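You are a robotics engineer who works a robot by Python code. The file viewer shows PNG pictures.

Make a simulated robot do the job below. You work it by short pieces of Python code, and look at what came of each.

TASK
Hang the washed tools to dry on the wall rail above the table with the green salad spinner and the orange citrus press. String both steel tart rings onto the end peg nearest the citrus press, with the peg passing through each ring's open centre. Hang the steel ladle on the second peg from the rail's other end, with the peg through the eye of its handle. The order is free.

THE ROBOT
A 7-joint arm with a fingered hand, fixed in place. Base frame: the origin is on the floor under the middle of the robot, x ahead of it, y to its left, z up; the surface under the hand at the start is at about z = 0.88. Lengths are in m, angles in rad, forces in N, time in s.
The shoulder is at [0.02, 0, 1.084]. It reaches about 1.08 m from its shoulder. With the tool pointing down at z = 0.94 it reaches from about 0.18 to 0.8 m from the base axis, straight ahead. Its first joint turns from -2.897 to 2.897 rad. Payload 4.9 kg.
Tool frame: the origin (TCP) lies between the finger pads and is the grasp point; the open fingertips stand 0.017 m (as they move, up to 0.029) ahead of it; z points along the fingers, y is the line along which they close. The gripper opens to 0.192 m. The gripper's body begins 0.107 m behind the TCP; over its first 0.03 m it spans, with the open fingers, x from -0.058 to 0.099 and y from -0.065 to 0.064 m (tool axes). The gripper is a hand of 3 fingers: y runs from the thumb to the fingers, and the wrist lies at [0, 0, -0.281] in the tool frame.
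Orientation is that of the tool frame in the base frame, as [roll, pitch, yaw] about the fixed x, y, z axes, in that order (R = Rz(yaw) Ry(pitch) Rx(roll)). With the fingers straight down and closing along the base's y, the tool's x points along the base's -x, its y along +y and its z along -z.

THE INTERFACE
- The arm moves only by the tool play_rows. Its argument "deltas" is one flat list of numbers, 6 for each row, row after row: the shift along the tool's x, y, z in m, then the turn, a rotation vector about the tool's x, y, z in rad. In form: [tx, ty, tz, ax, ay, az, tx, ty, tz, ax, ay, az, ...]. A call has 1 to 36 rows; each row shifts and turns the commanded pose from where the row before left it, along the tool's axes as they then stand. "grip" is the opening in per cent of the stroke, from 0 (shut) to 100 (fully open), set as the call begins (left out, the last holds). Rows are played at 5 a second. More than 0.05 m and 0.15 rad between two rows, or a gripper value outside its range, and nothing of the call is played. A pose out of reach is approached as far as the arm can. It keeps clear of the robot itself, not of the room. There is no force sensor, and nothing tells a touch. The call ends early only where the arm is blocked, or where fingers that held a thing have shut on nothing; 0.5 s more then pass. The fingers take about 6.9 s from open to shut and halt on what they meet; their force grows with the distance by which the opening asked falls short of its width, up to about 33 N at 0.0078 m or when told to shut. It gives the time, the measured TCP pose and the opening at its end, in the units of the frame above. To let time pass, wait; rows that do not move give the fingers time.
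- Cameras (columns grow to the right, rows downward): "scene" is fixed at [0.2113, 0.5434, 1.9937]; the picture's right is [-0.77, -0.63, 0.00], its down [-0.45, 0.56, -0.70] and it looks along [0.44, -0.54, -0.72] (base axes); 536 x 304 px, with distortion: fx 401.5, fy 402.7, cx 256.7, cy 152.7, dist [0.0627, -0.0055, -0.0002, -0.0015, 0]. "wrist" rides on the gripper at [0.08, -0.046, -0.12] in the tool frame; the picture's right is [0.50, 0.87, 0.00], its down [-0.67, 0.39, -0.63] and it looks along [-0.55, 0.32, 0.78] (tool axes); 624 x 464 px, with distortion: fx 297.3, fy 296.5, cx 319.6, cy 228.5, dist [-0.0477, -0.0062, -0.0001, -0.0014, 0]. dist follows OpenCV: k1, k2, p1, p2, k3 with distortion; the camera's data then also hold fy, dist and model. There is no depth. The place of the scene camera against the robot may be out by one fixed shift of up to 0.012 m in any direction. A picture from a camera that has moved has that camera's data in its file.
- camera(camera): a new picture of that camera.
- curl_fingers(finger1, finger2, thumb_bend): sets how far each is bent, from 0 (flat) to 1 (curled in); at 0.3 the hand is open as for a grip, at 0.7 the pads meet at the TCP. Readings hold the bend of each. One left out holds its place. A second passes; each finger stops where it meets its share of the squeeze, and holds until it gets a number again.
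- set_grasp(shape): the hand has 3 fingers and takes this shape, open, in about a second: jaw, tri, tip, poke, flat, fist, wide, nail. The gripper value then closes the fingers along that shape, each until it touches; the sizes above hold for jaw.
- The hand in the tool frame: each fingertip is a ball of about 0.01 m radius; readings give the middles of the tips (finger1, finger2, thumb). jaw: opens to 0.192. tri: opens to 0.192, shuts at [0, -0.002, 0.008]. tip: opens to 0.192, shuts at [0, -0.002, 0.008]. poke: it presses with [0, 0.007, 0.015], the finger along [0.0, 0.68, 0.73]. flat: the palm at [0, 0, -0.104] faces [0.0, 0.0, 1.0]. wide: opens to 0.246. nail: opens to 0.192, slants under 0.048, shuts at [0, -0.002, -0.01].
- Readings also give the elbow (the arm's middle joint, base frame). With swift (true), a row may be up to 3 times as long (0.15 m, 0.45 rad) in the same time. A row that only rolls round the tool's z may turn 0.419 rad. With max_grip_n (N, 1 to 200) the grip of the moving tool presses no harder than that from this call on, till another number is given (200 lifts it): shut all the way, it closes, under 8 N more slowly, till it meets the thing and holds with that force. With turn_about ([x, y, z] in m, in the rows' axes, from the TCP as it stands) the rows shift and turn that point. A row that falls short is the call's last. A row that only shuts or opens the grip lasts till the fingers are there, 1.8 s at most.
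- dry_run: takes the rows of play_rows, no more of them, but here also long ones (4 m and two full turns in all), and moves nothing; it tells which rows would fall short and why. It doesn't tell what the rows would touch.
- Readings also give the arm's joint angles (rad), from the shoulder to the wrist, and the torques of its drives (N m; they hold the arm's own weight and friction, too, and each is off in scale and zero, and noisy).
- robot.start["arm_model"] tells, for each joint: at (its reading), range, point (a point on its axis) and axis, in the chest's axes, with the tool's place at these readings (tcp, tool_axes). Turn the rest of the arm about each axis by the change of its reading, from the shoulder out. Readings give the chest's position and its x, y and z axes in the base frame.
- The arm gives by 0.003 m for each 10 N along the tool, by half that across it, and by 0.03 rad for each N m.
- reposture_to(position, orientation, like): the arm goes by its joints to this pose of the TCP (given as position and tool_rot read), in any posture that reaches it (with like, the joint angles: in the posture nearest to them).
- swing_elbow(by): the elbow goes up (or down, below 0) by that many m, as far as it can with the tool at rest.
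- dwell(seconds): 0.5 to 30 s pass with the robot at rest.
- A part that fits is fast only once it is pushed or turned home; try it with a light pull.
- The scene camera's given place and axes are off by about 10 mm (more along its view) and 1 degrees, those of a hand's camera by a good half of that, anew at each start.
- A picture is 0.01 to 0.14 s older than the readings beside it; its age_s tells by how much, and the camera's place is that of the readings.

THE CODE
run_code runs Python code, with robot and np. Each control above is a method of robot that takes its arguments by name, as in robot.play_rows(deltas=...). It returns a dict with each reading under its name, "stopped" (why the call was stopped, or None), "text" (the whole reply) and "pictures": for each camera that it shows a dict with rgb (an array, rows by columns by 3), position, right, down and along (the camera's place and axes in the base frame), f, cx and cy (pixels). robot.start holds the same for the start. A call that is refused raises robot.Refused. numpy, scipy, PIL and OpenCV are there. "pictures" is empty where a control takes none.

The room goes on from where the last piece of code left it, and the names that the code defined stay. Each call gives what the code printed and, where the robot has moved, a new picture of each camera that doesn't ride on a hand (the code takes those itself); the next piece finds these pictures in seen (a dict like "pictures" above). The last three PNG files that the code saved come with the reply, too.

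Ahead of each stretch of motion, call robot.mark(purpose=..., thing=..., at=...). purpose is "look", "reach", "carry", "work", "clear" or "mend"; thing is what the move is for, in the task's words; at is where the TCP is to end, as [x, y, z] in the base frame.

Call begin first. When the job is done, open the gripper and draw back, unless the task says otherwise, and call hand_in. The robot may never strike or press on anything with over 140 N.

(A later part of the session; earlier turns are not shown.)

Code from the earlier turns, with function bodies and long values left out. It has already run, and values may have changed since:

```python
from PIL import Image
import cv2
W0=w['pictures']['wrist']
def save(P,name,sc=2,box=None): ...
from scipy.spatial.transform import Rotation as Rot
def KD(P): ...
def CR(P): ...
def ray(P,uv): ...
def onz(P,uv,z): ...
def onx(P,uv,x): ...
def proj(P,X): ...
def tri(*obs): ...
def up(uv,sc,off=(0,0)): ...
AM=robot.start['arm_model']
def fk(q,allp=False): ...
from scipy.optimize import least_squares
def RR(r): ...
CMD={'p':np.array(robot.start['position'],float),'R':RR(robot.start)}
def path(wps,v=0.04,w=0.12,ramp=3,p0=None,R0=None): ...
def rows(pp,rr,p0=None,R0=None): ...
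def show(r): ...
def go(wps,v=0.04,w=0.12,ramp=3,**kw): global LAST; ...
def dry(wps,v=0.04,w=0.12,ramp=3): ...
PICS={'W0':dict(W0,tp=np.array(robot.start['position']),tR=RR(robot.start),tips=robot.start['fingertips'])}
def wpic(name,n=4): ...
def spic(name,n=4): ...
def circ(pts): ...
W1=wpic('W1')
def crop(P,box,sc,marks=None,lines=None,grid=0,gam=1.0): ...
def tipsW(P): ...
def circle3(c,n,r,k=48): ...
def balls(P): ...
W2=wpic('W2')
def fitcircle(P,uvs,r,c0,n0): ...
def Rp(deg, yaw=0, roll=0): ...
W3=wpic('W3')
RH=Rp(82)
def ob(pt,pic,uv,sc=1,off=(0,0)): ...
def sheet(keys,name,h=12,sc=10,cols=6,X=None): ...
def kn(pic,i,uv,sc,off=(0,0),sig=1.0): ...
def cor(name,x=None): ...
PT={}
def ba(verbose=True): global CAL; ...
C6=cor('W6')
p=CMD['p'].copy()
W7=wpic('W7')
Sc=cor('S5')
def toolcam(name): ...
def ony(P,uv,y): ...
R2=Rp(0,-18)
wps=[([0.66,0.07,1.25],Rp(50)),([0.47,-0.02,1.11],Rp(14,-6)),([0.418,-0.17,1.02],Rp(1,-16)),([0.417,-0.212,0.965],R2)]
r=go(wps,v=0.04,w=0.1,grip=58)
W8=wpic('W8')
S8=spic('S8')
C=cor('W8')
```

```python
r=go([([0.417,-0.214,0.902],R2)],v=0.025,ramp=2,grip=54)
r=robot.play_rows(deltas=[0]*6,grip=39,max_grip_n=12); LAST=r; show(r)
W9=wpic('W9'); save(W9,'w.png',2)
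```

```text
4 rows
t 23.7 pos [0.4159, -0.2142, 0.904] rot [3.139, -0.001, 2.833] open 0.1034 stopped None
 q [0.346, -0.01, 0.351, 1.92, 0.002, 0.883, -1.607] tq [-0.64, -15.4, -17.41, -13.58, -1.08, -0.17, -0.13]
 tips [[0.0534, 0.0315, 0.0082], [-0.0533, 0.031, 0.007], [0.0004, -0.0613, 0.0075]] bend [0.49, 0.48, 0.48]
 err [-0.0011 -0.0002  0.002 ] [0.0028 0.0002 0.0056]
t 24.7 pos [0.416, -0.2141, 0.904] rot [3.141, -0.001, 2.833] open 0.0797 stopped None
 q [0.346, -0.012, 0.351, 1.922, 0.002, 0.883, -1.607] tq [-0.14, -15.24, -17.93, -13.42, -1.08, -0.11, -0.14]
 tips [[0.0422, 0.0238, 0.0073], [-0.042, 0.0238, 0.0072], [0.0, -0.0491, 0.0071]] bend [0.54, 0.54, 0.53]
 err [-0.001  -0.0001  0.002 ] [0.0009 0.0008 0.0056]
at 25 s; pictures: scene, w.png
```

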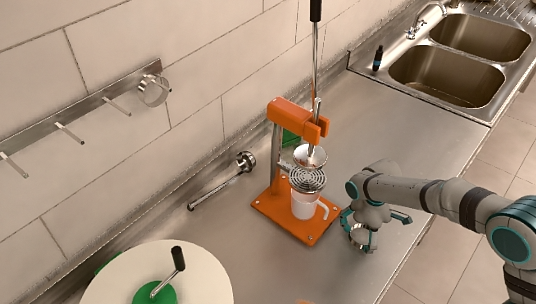

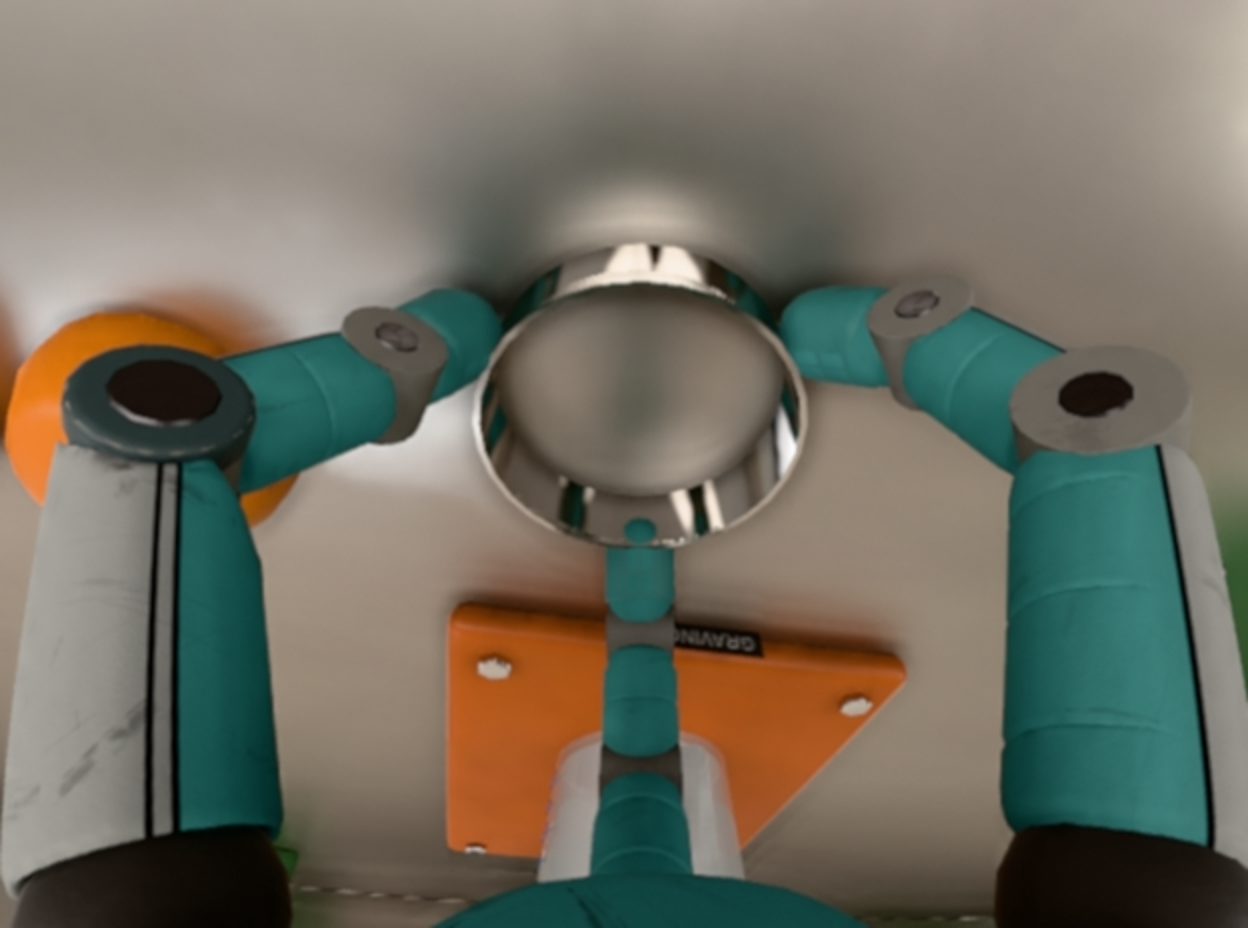

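```python
wps=[([0.417,-0.208,0.96],R2),([0.42,-0.16,1.02],Rp(1,-16)),([0.475,-0.015,1.11],Rp(14,-6)),([0.66,0.07,1.27],Rp(52)),([0.77,0.089,1.39],Rp(78)),([0.825,0.09,1.41],RH)]
dry(wps)
robot.mark(purpose='carry',thing='second steel tart ring',at=[0.899,0.09,1.387])
r=go(wps,v=0.036,w=0.09)
W10=wpic('W10'); S10=spic('S10'); save(W10,'w.png',2); Image.fromarray(crop(cor('S10'),(100,40,240,140),9)).save('s.png')
```

```text
23 every row is in reach
fingertips at the last pose, as now bent (base frame): [[0.825, 0.114, 1.369], [0.836, 0.114, 1.453], [0.831, 0.041, 1.411]]
26 rows
t 30.4 pos [0.8239, 0.0892, 1.411] rot [-3.12, 1.432, -3.119] open 0.0795 stopped None
 q [-0.173, -0.138, 0.663, 1.18, -1.532, 0.168, -0.019] tq [-0.05, -19.32, -23.32, -17.87, -0.49, -0.21, -0.22]
 tips [[0.043, 0.0242, 0.0071], [-0.0416, 0.0252, 0.0066], [0.0, -0.0491, 0.0071]] bend [0.54, 0.54, 0.53]
 err [-0.0011 -0.0008  0.001 ] [-0.003  -0.0009  0.0012]
at 30 s; pictures: scene, w.png, s.png
```

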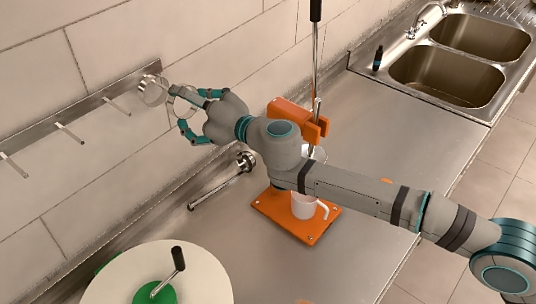

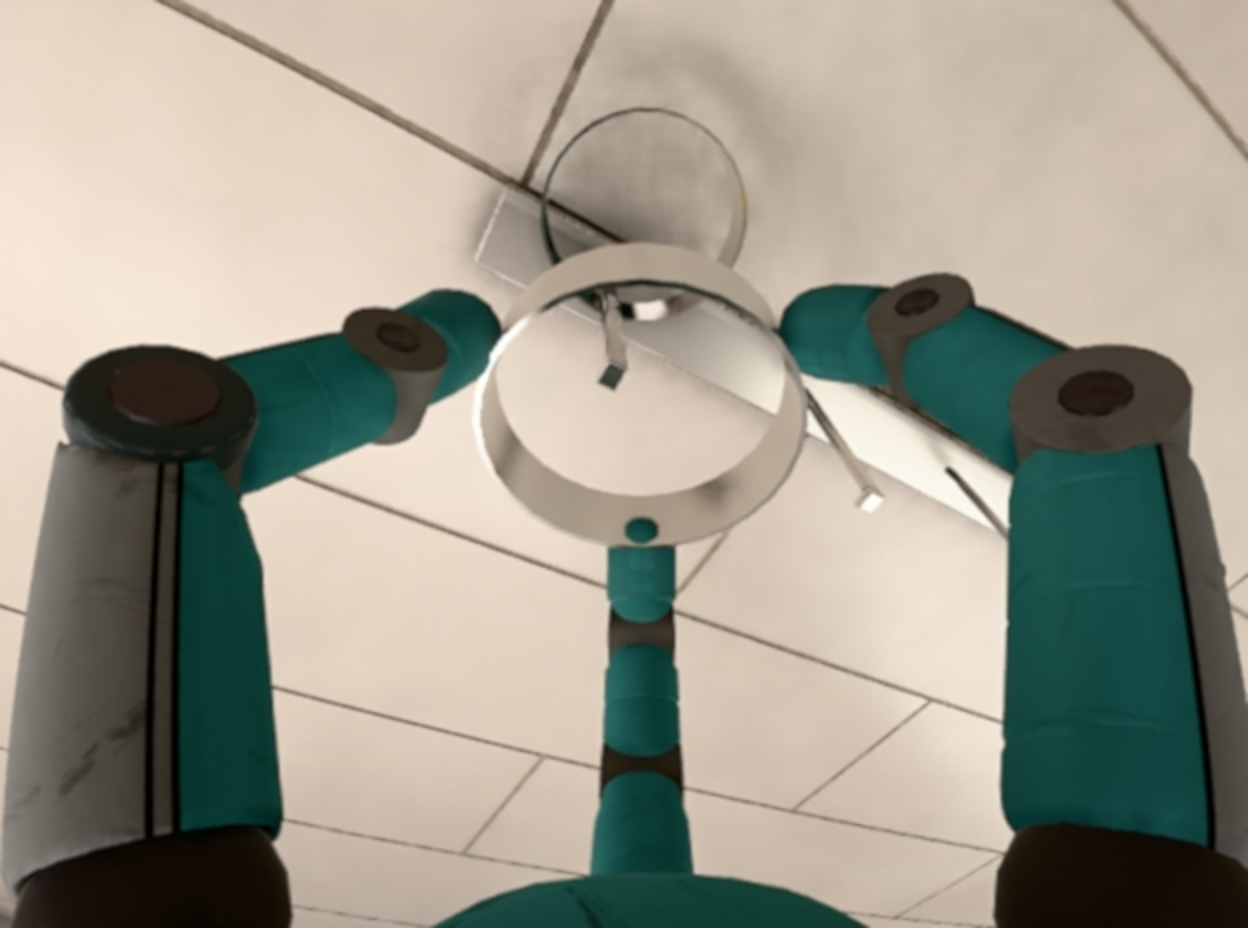

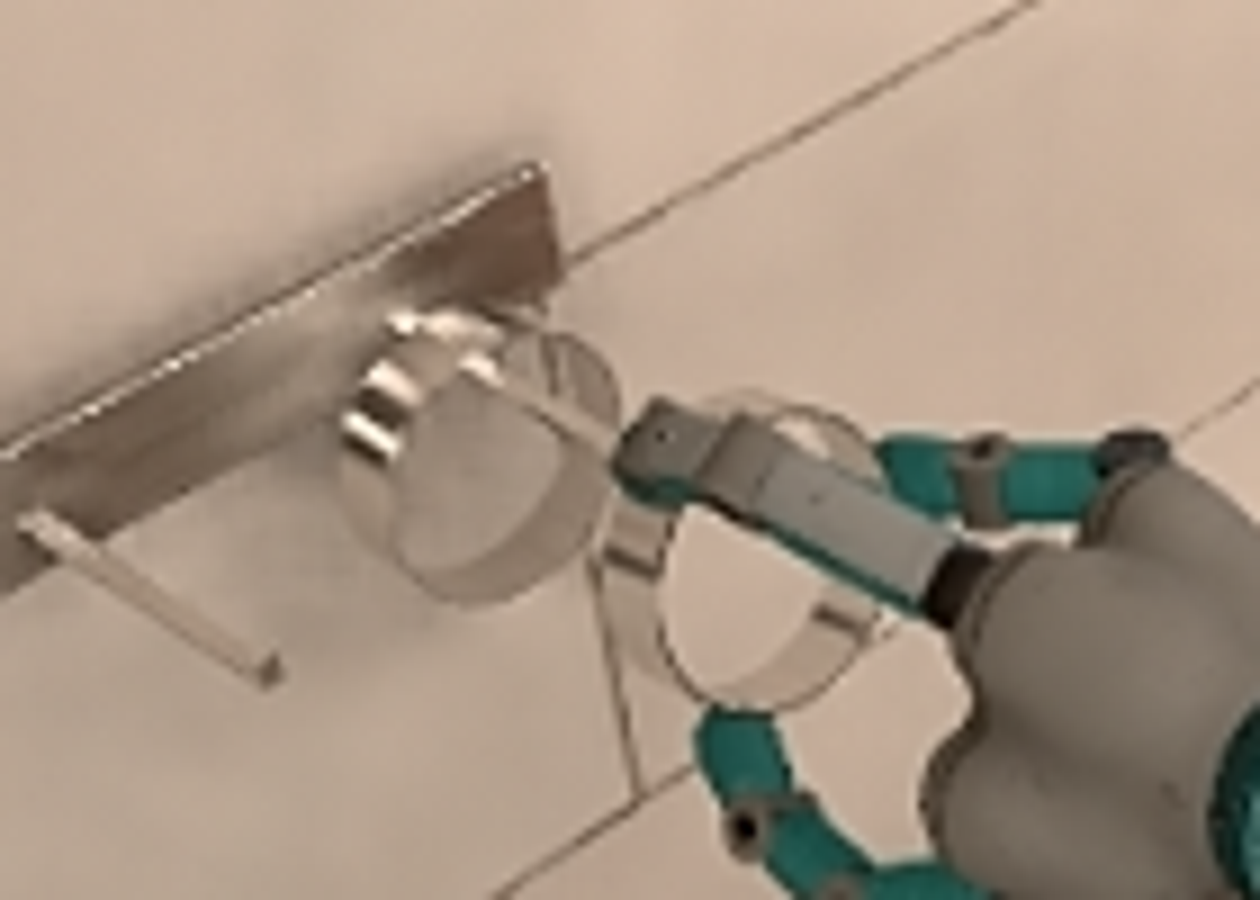

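```python
C=cor('W10')
print(fitcircle(C,[up(a,2) for a in [(478,420),(490,472),(530,515),(580,540),(700,540),(750,513),(788,470),(804,415),(790,358),(750,316),(700,291),(640,282),(580,292),(525,320),(490,365)]],0.0405,[0.82,0.09,1.41],RH[:,2]))
print(fitcircle(C,[up(a,2) for a in [(497,395),(512,438),(550,472),(600,492),(640,495),(690,489),(740,464),(775,420),(640,243),(690,249),(585,251)]],0.0405,[0.845,0.09,1.41],RH[:,2]))
print(proj(C,PT['P1'])*2)
r=go([([0.88,0.0905,1.406],RH),([0.901,0.0905,1.387],RH)],v=0.018,ramp=2)
W11=wpic('W11'); S11=spic('S11'); save(W11,'w.png',2); Image.fromarray(crop(cor('S11'),(100,40,240,140),9)).save('s.png')
```

```text
(array([0.8201, 0.0885, 1.4122]), array([ 0.9942, -0.0007, -0.1074]), array([-0.29,  0.32, -0.08, -0.13,  0.26, -0.14, -0.19,  0.07,  0.26, -0.12, -0.11, -0.05, -0.05,  0.3 , -0.08]))
(array([0.8399, 0.0879, 1.4081]), array([ 0.9925, -0.0178, -0.121 ]), array([-0.66,  0.6 ,  0.23, -0.05, -0.62,  0.18,  0.44, -0.28, -0.16, -0.02,  0.29]))
[[613.6099 374.735 ]]
6 rows
t 32.0 pos [0.9001, 0.0912, 1.387] rot [-3.127, 1.432, -3.122] open 0.0794 stopped None
 q [-0.155, 0.155, 0.557, 0.984, -1.489, 0.152, -0.063] tq [0.14, -24.22, -25.1, -18.05, -0.43, -0.23, -0.28]
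 tips [[0.043, 0.0242, 0.0071], [-0.0423, 0.0244, 0.007], [0.0, -0.0491, 0.0071]] bend [0.54, 0.54, 0.53]
 err [-0.0009  0.0007  0.    ] [-0.002  -0.0008  0.0051]
at 32 s; pictures: scene, w.png, s.png
```

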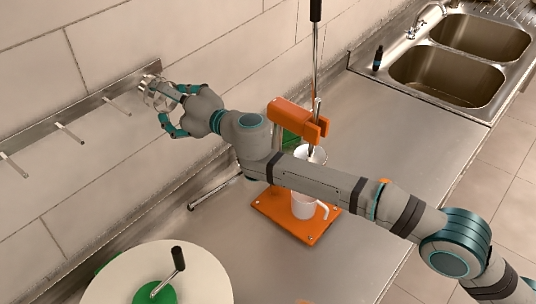

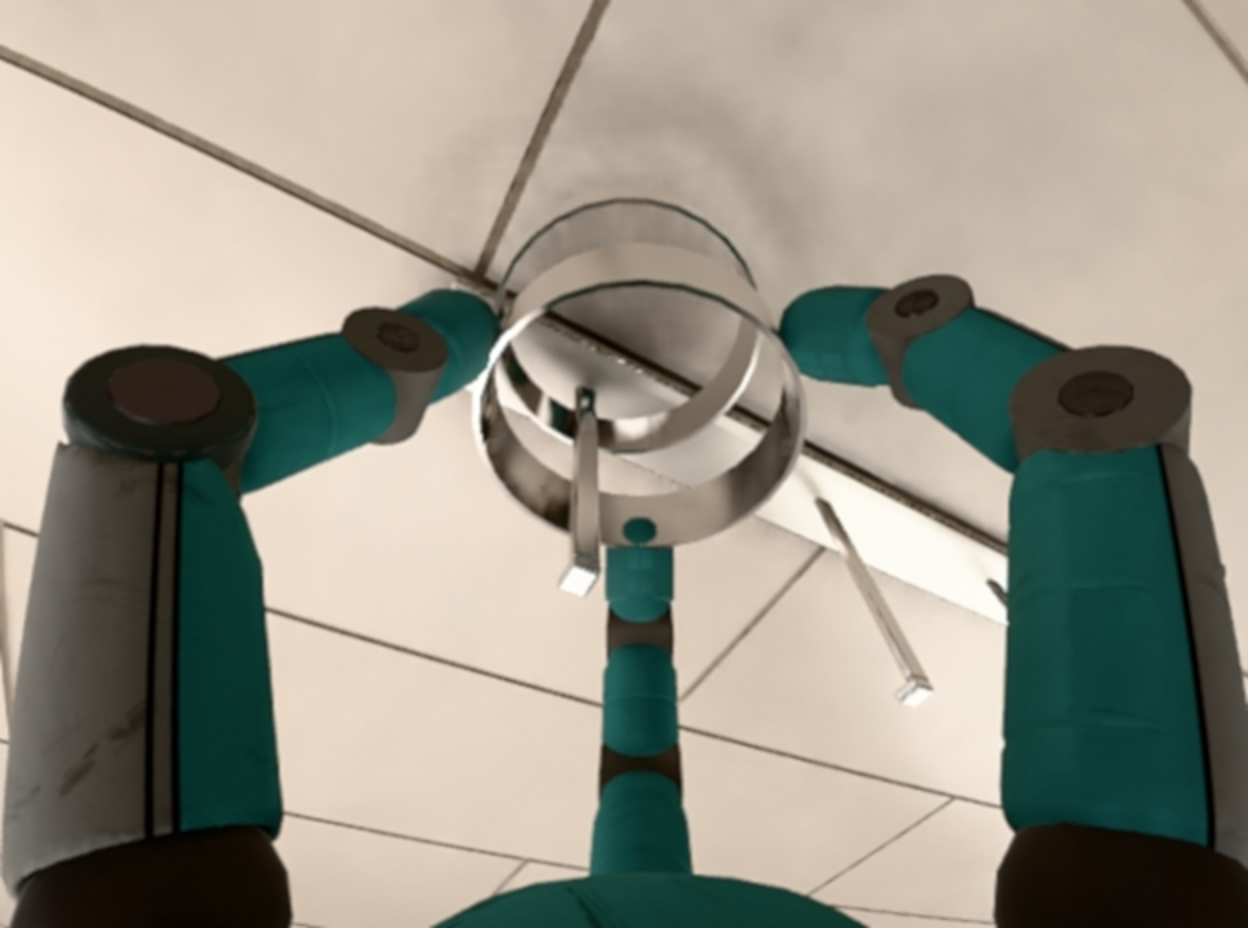

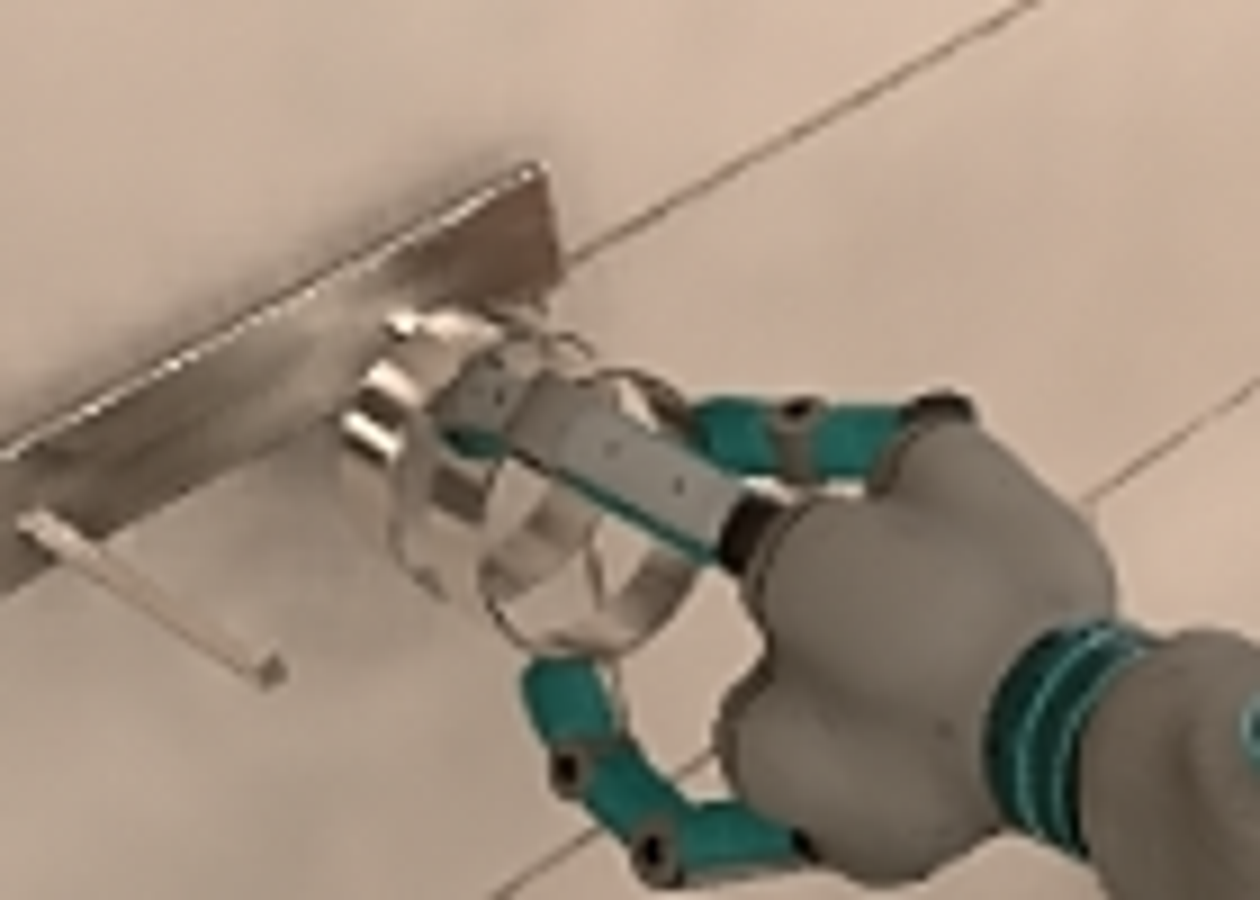

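```python
robot.mark(purpose='clear',thing='second steel tart ring',at=[0.82,0.09,1.38])
r=robot.play_rows(deltas=[0]*6,grip=57); LAST=r; show(r)
r=go([([0.86,0.0905,1.386],RH),([0.82,0.0905,1.378],Rp(80))],v=0.025,ramp=2)
W12=wpic('W12'); S12=spic('S12',12); save(W12,'w.png',2); Image.fromarray(crop(cor('S12'),(100,40,240,140),9)).save('s.png')
a=crop(S12,(178,188,214,222),16); b=crop(W0,(218,225,254,259),16); c=crop(W1,(216,386,252,420),16); d=crop(W2,(208,428,244,462),16); e=crop(W8,(384,402,420,436),16); f=crop(W3,(214,390,250,424),16)
Image.fromarray(np.vstack([np.hstack([a,b[::-1,::-1],c[::-1,::-1]]),np.hstack([d[::-1,::-1],e[::-1,::-1],f[::-1,::-1]])])).save('a.png')
```

```text
t 33.1 pos [0.9004, 0.0904, 1.388] rot [-3.124, 1.433, -3.122] open 0.109 stopped None
 q [-0.157, 0.157, 0.555, 0.986, -1.489, 0.152, -0.065] tq [-0.06, -23.98, -24.35, -17.74, -0.5, -0.2, -0.2]
 tips [[0.0565, 0.0317, 0.0077], [-0.0544, 0.0317, 0.0074], [0.0008, -0.0638, 0.008]] bend [0.47, 0.47, 0.47]
 err [-0.0006 -0.0001  0.001 ] [-0.0024 -0.0019  0.0022]
5 rows
t 34.8 pos [0.8179, 0.0903, 1.3805] rot [-3.124, 1.405, -3.118] open 0.1091 stopped None
 q [-0.164, -0.185, 0.737, 1.196, -1.611, 0.162, 0.065] tq [-0.37, -18.25, -22.84, -17.56, -0.37, 0.02, -0.21]
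 tips [[0.0565, 0.0317, 0.0077], [-0.0544, 0.0317, 0.0074], [0.0008, -0.0638, 0.008]] bend [0.47, 0.47, 0.47]
 err [-0.0021 -0.0002  0.0025] [-0.0029 -0.0088  0.0063]
at 35 s; pictures: scene, w.png, s.png, a.png
```

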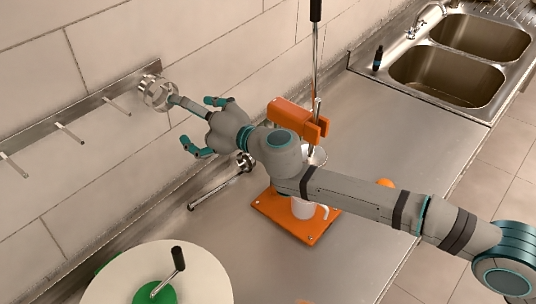

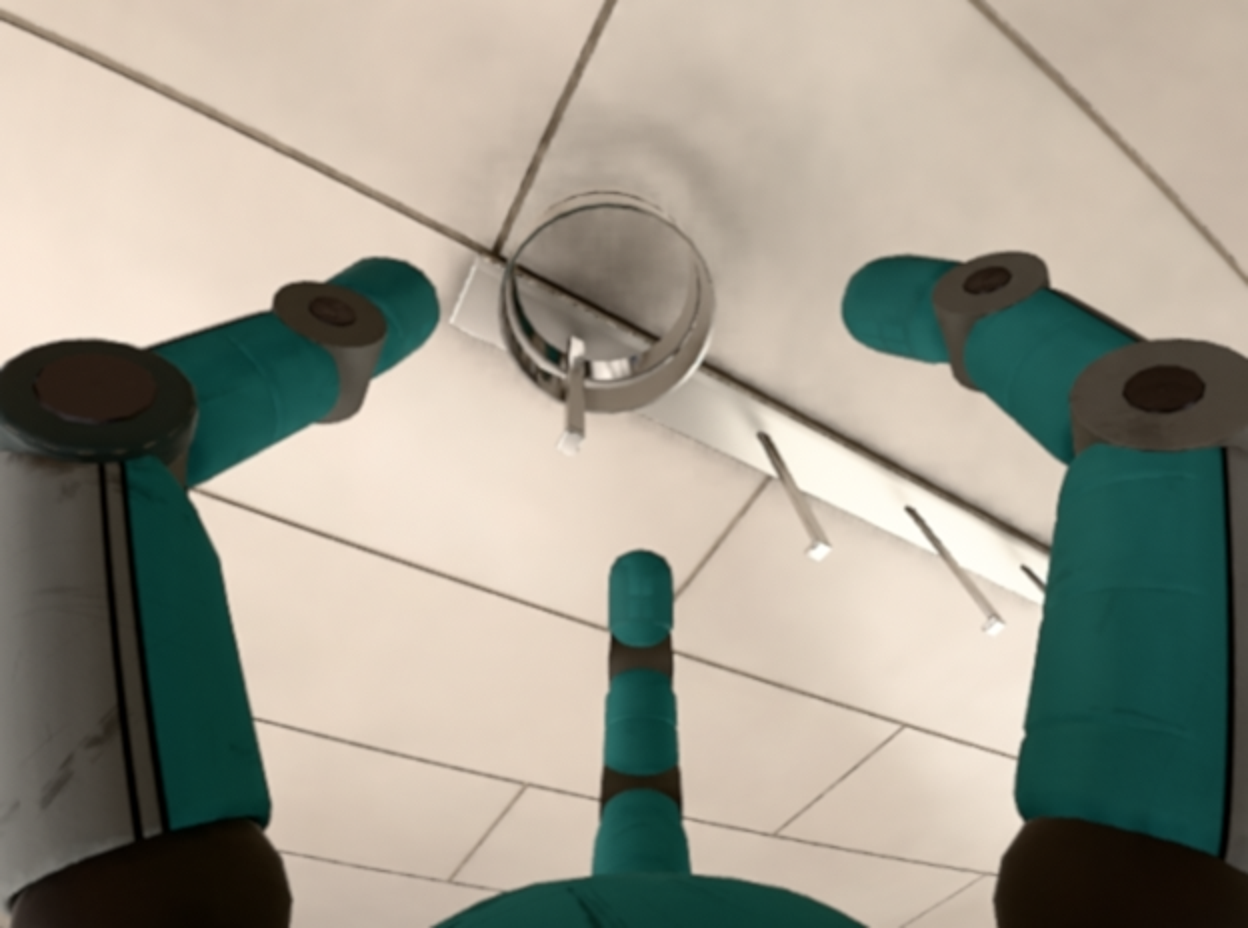

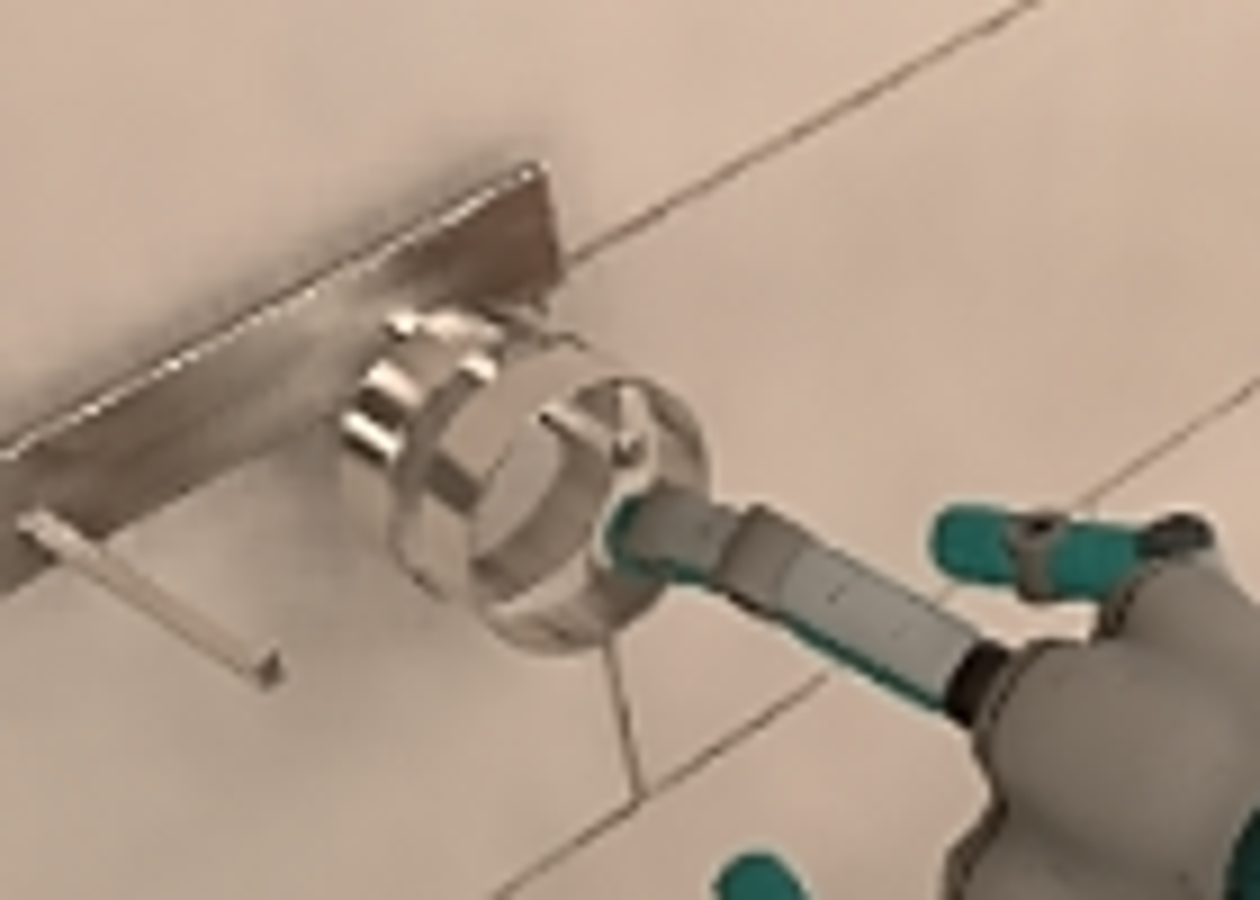

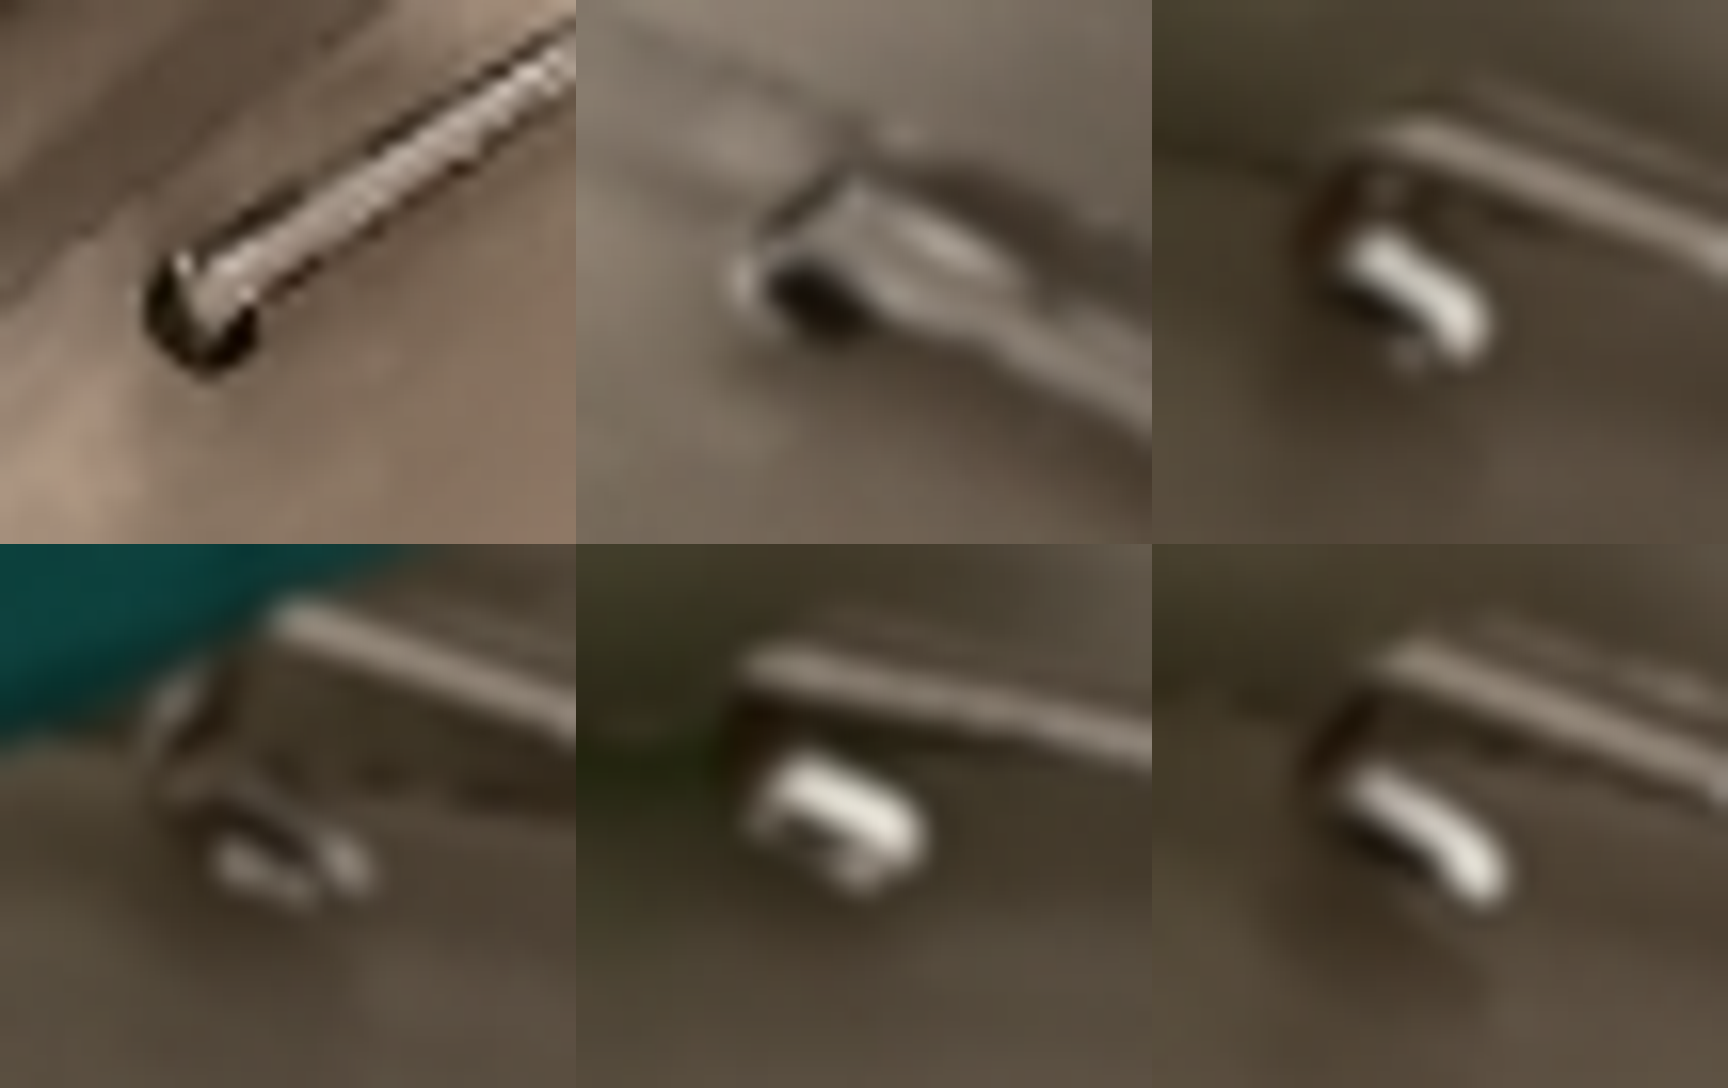

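```python
Sc=cor('S12')
E,_=tri((Sc,up((205,292),16,(178,188))),(cor('W1'),up((1085,555),9,(115,350))),(cor('W0'),up((1035,520),7,(90,170))),(cor('W8'),up((816,856),2))); print('end',E,_)
def plane(P,a,b):
    o,d1=ray(P,a);o,d2=ray(P,b);n=np.cross(d1,d2);return o,n/np.linalg.norm(n)
def hit(P,uv,pl):
    o,d=ray(P,uv);return o+d*((pl[0]-o)@pl[1])/(d@pl[1])
pl=plane(cor('W1'),up((110,187),9,(115,350)),up((1085,555),9,(115,350)))
for a in [(215,712),(350,622),(500,525),(620,447),(720,375)]: print(hit(Sc,up(a,10,(170,135)),pl))
print('bowl',tri((Sc,up((738,485),3)),(cor('W0'),up((246,402),2))))
print('spinner hub',tri((Sc,up((457,886),3)),(cor('W0'),up((890,620),2))),'crank',tri((Sc,up((529,745),3)),(cor('W0'),up((842,675),2))))
print('lid',circ(np.array([onz(cor('W0'),up(a,2),1.17) for a in [(686,570),(730,480),(830,425),(940,410),(1040,450),(1070,520),(1000,615),(830,671),(720,640)]])))
print('spout',tri((cor('W0'),up((673,366),2)),(cor('W1'),up((778,718),2))))
LO,HI=np.array(AM['range']).T
def ik(p,R,q0,lim=0.08):
    q0=np.array(q0,float)
    def res(q):
        P,Rt=fk(q); return np.r_[(P-p)*1000,Rot.from_matrix(Rt@R.T).as_rotvec()*300,(q-q0)*0.5]
    s=least_squares(res,np.clip(q0,LO+lim+1e-3,HI-lim-1e-3),bounds=(LO+lim,HI-lim)); return s.x,np.linalg.norm(s.fun[:6]).round(2)
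for th in (30,40,50):
    Rg=Rp(th,-7,-90); print(th,ik(np.array([0.90,-0.03,0.905]),Rg,[-0.1,0.5,0.5,0.8,-0.3,0.6,-2.6]))
    Rh=Rot.from_euler('x',90,degrees=True).as_matrix()@Rp(th,0,-90); print('  hang',ik(np.array([0.925,0.32,1.31]),Rh,[-0.1,0.5,0.5,0.8,1.5,0.6,-2.6]),ik(np.array([0.925,0.32,1.31]),Rh,[-0.1,0.5,0.5,0.8,-1.5,-0.6,0]))
```

```text
end [0.921  0.0646 0.9039] [0.0022, 0.0004, 0.0017, 0.0024]
[0.9222 0.0615 0.9033]
[0.9188 0.0009 0.8965]
[ 0.9134 -0.069   0.8892]
[ 0.909  -0.1283  0.8829]
[ 0.9086 -0.1838  0.8757]
bowl (array([ 0.9018, -0.201 ,  0.9268]), [0.0011, 0.0011])
spinner hub (array([0.6519, 0.3987, 1.1468]), [0.0008, 0.0008]) crank (array([0.6517, 0.3131, 1.2262]), [0.0034, 0.0034])
lid (array([0.5896, 0.3057]), np.float64(0.13901776592095683))
spout (array([0.6514, 0.1862, 0.8961]), [0.0008, 0.0008])
30 (array([-0.0742,  0.8544,  0.3815,  0.6313, -0.1415,  0.7639, -2.8687]), np.float64(0.0))
  hang (array([-0.1269,  1.2853, -0.2155,  0.1522,  1.3143,  0.9453, -2.712 ]), np.float64(9.96)) (array([-0.0982,  1.2543, -0.1748,  0.4635, -1.5906, -0.9493,  0.0339]), np.float64(0.08))
40 (array([-0.0818,  0.6502,  0.5725,  0.8048, -0.3077,  0.4443, -2.7053]), np.float64(0.0))
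  hang (array([-0.1631,  0.8533,  0.1922,  0.3397,  1.3593,  0.7293, -2.8614]), np.float64(0.0)) (array([-0.1581,  0.7211,  0.4072,  0.5788, -1.4153, -0.7254, -0.2067]), np.float64(0.0))
50 (array([-0.0743,  0.4221,  1.0711,  0.597 , -0.6799,  0.24  , -2.3488]), np.float64(0.0))
  hang (array([-0.2181,  0.6431,  0.35  ,  0.4749,  1.3762,  0.4901, -2.922 ]), np.float64(0.0)) (array([-0.2304,  0.515 ,  0.6353,  0.5912, -1.2462, -0.4959, -0.3655]), np.float64(0.0))
at 35 s; pictures: none, as the robot has not moved
```

```python
RG=Rp(40,-4,-90); pa=np.array([0.917,-0.005,0.90])-0.115*RG[:,2]; print(pa)
wps=[([0.795,0.07,1.24],Rp(60,-1,-30)),([0.80,0.03,1.09],Rp(45,-3,-72)),(pa,RG)]
dry(wps)
robot.mark(purpose='reach',thing='steel ladle',at=[0.917,-0.02,0.905])
r=go(wps,v=0.035,w=0.12,grip=40)
W13=wpic('W13',8); S13=spic('S13'); save(W13,'w.png',2); save(S13,'s.png',3); print(proj(cor('W13'),E)); print(r['text'])
```

```text
[0.8433 0.0002 0.9881]
17 every row is in reach
fingertips at the last pose, as now bent (base frame): [[0.819, -0.055, 0.963], [0.826, 0.056, 0.964], [0.896, -0.004, 1.025]]
17 rows
t 38.8 pos [0.844, -0.0008, 0.9887] rot [-2.44, -0.003, -1.642] open 0.0768 stopped None
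 q [-0.122, 0.609, 0.012, 1.459, -0.34, 0.389, -2.679] tq [-0.52, -28.17, -22.0, -15.77, -1.36, -1.22, -0.12]
 tips [[0.042, 0.0238, 0.0069], [-0.0416, 0.0237, 0.0065], [0.0011, -0.0478, 0.0081]] bend [0.54, 0.54, 0.54]
 err [ 0.0007 -0.001   0.0006] [-0.0032 -0.0032 -0.0014]
[[282.1051 194.802 ]]
time: 38.8
position: [0.844, -0.0008, 0.9887]
tool_rot: [-2.44, -0.003, -1.642]
opening: 0.0768
shape: jaw
bend: [0.54, 0.54, 0.54]
fingertips: [[0.042, 0.0238, 0.0069], [-0.0416, 0.0237, 0.0065], [0.0011, -0.0478, 0.0081]]
joint angles: [-0.122, 0.609, 0.012, 1.459, -0.34, 0.389, -2.679]
joint torques: [-0.52, -28.17, -22.0, -15.77, -1.36, -1.22, -0.12]
elbow: [0.2555, 0.0319, 1.3548]
joints allow a turn about the tool's z of: [5.585, -0.175]
chest position: [-0.0008, 0.0005, 1.0829]
chest axes: [[1.0, 0.0, -0.0001], [0.0, 1.0, 0.0], [0.0001, 0.0, 1.0]]
at 39 s; pictures: scene, w.png, s.png
```

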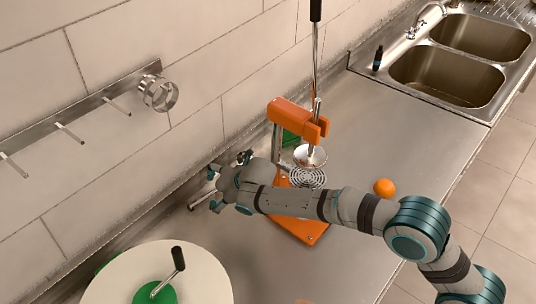

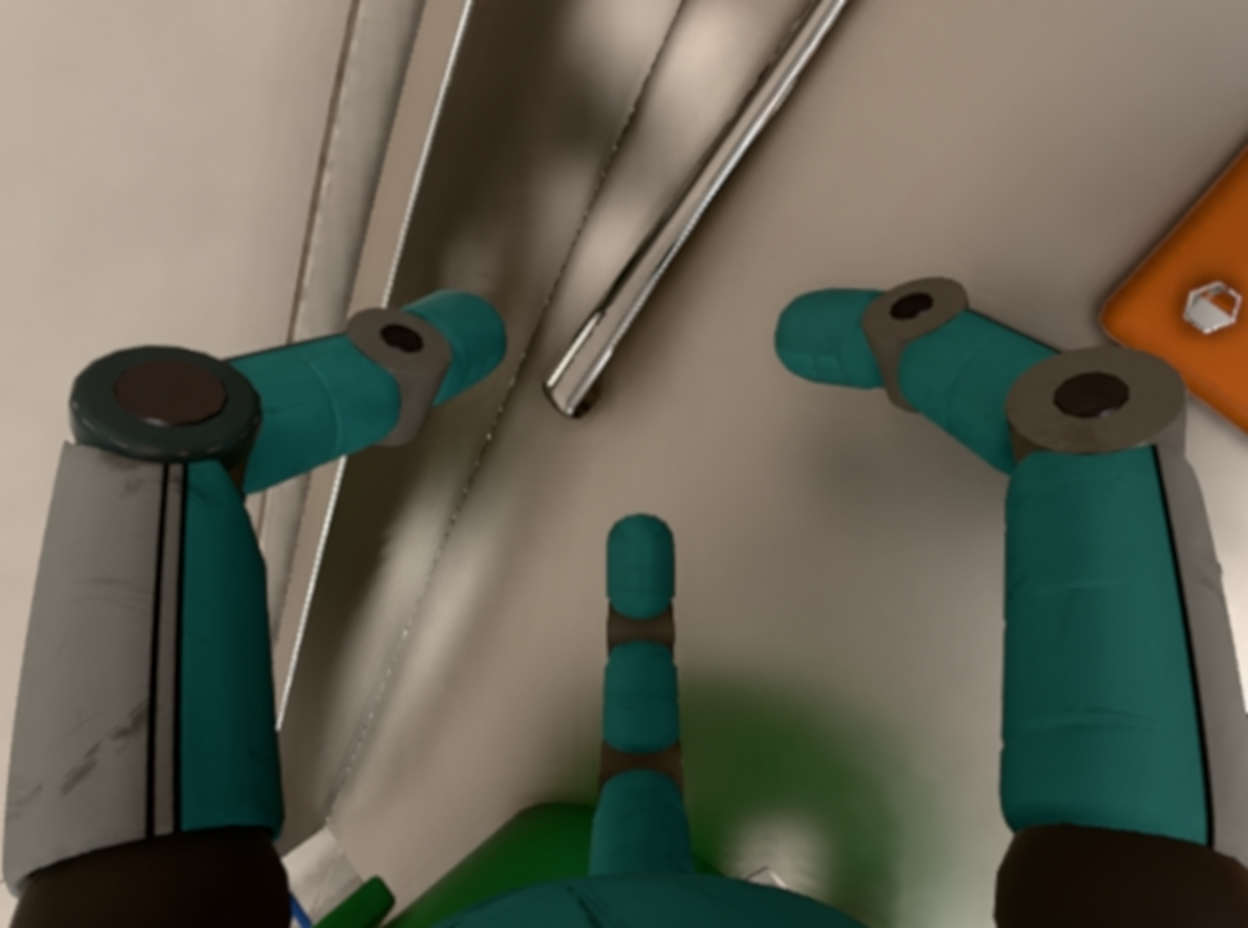

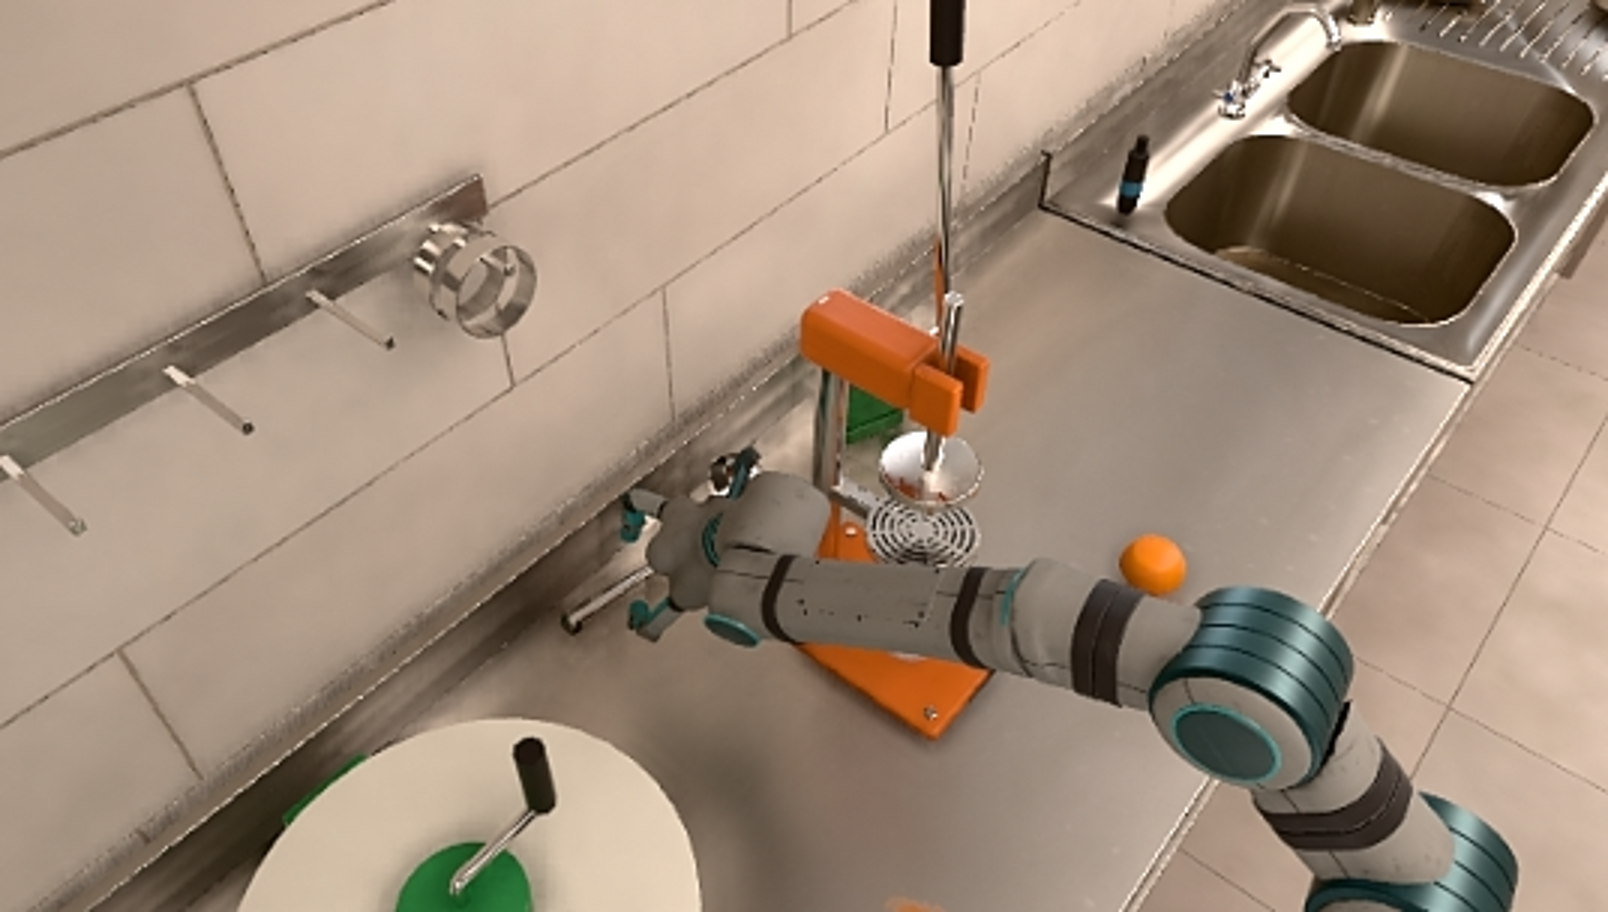

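```python
Image.fromarray(crop(W13,(255,140,335,220),14,gam=0.7)).save('a.png')
Image.fromarray(crop(W13,(260,0,440,220),5,gam=0.8)).save('b.png')
def virt(name,X,half=0.03,n=480,gam=0.6,upv=(0,0,1),lines=None,marks=None,P=None):
    P=cor(name) if P is None else P; d=X-P['position']; d/=np.linalg.norm(d); r=np.cross(d,upv); r/=np.linalg.norm(r); u=np.cross(r,d)
    g=np.linspace(-half,half,n); G=X+g[None,:,None]*r-g[:,None,None]*u
    uv=proj(P,G.reshape(-1,3)).reshape(n,n,2).astype(np.float32)
    im=cv2.remap((255*(P['rgb']/255.)**gam).astype(np.uint8),uv[...,0],uv[...,1],cv2.INTER_CUBIC)
    def f(Y):
        e=Y-P['position']; Z=P['position']+e*((X-P['position'])@d)/(e@d); return (int(round(((Z-X)@r+half)/2/half*(n-1))),int(round((half-(Z-X)@u)/2/half*(n-1))))
    for L in (lines or []): cv2.polylines(im,[np.array([f(np.array(y)) for y in L])],False,(255,0,255),1)
    for m in (marks if marks is not None else []): cv2.drawMarker(im,f(np.array(m)),(255,0,0),cv2.MARKER_CROSS,9,1)
    cv2.putText(im,name+' '+str(np.round(d,2)),(3,14),0,0.5,(255,255,0),1); return im
X=np.array([0.921,0.058,0.893])
t=[virt(n,X) for n in ('S12','W0','W1','W8','W4','W13')]
Image.fromarray(np.vstack([np.hstack(t[:3]),np.hstack(t[3:])])).save('c.png')
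```

```text
at 39 s; pictures: a.png, b.png, c.png
```

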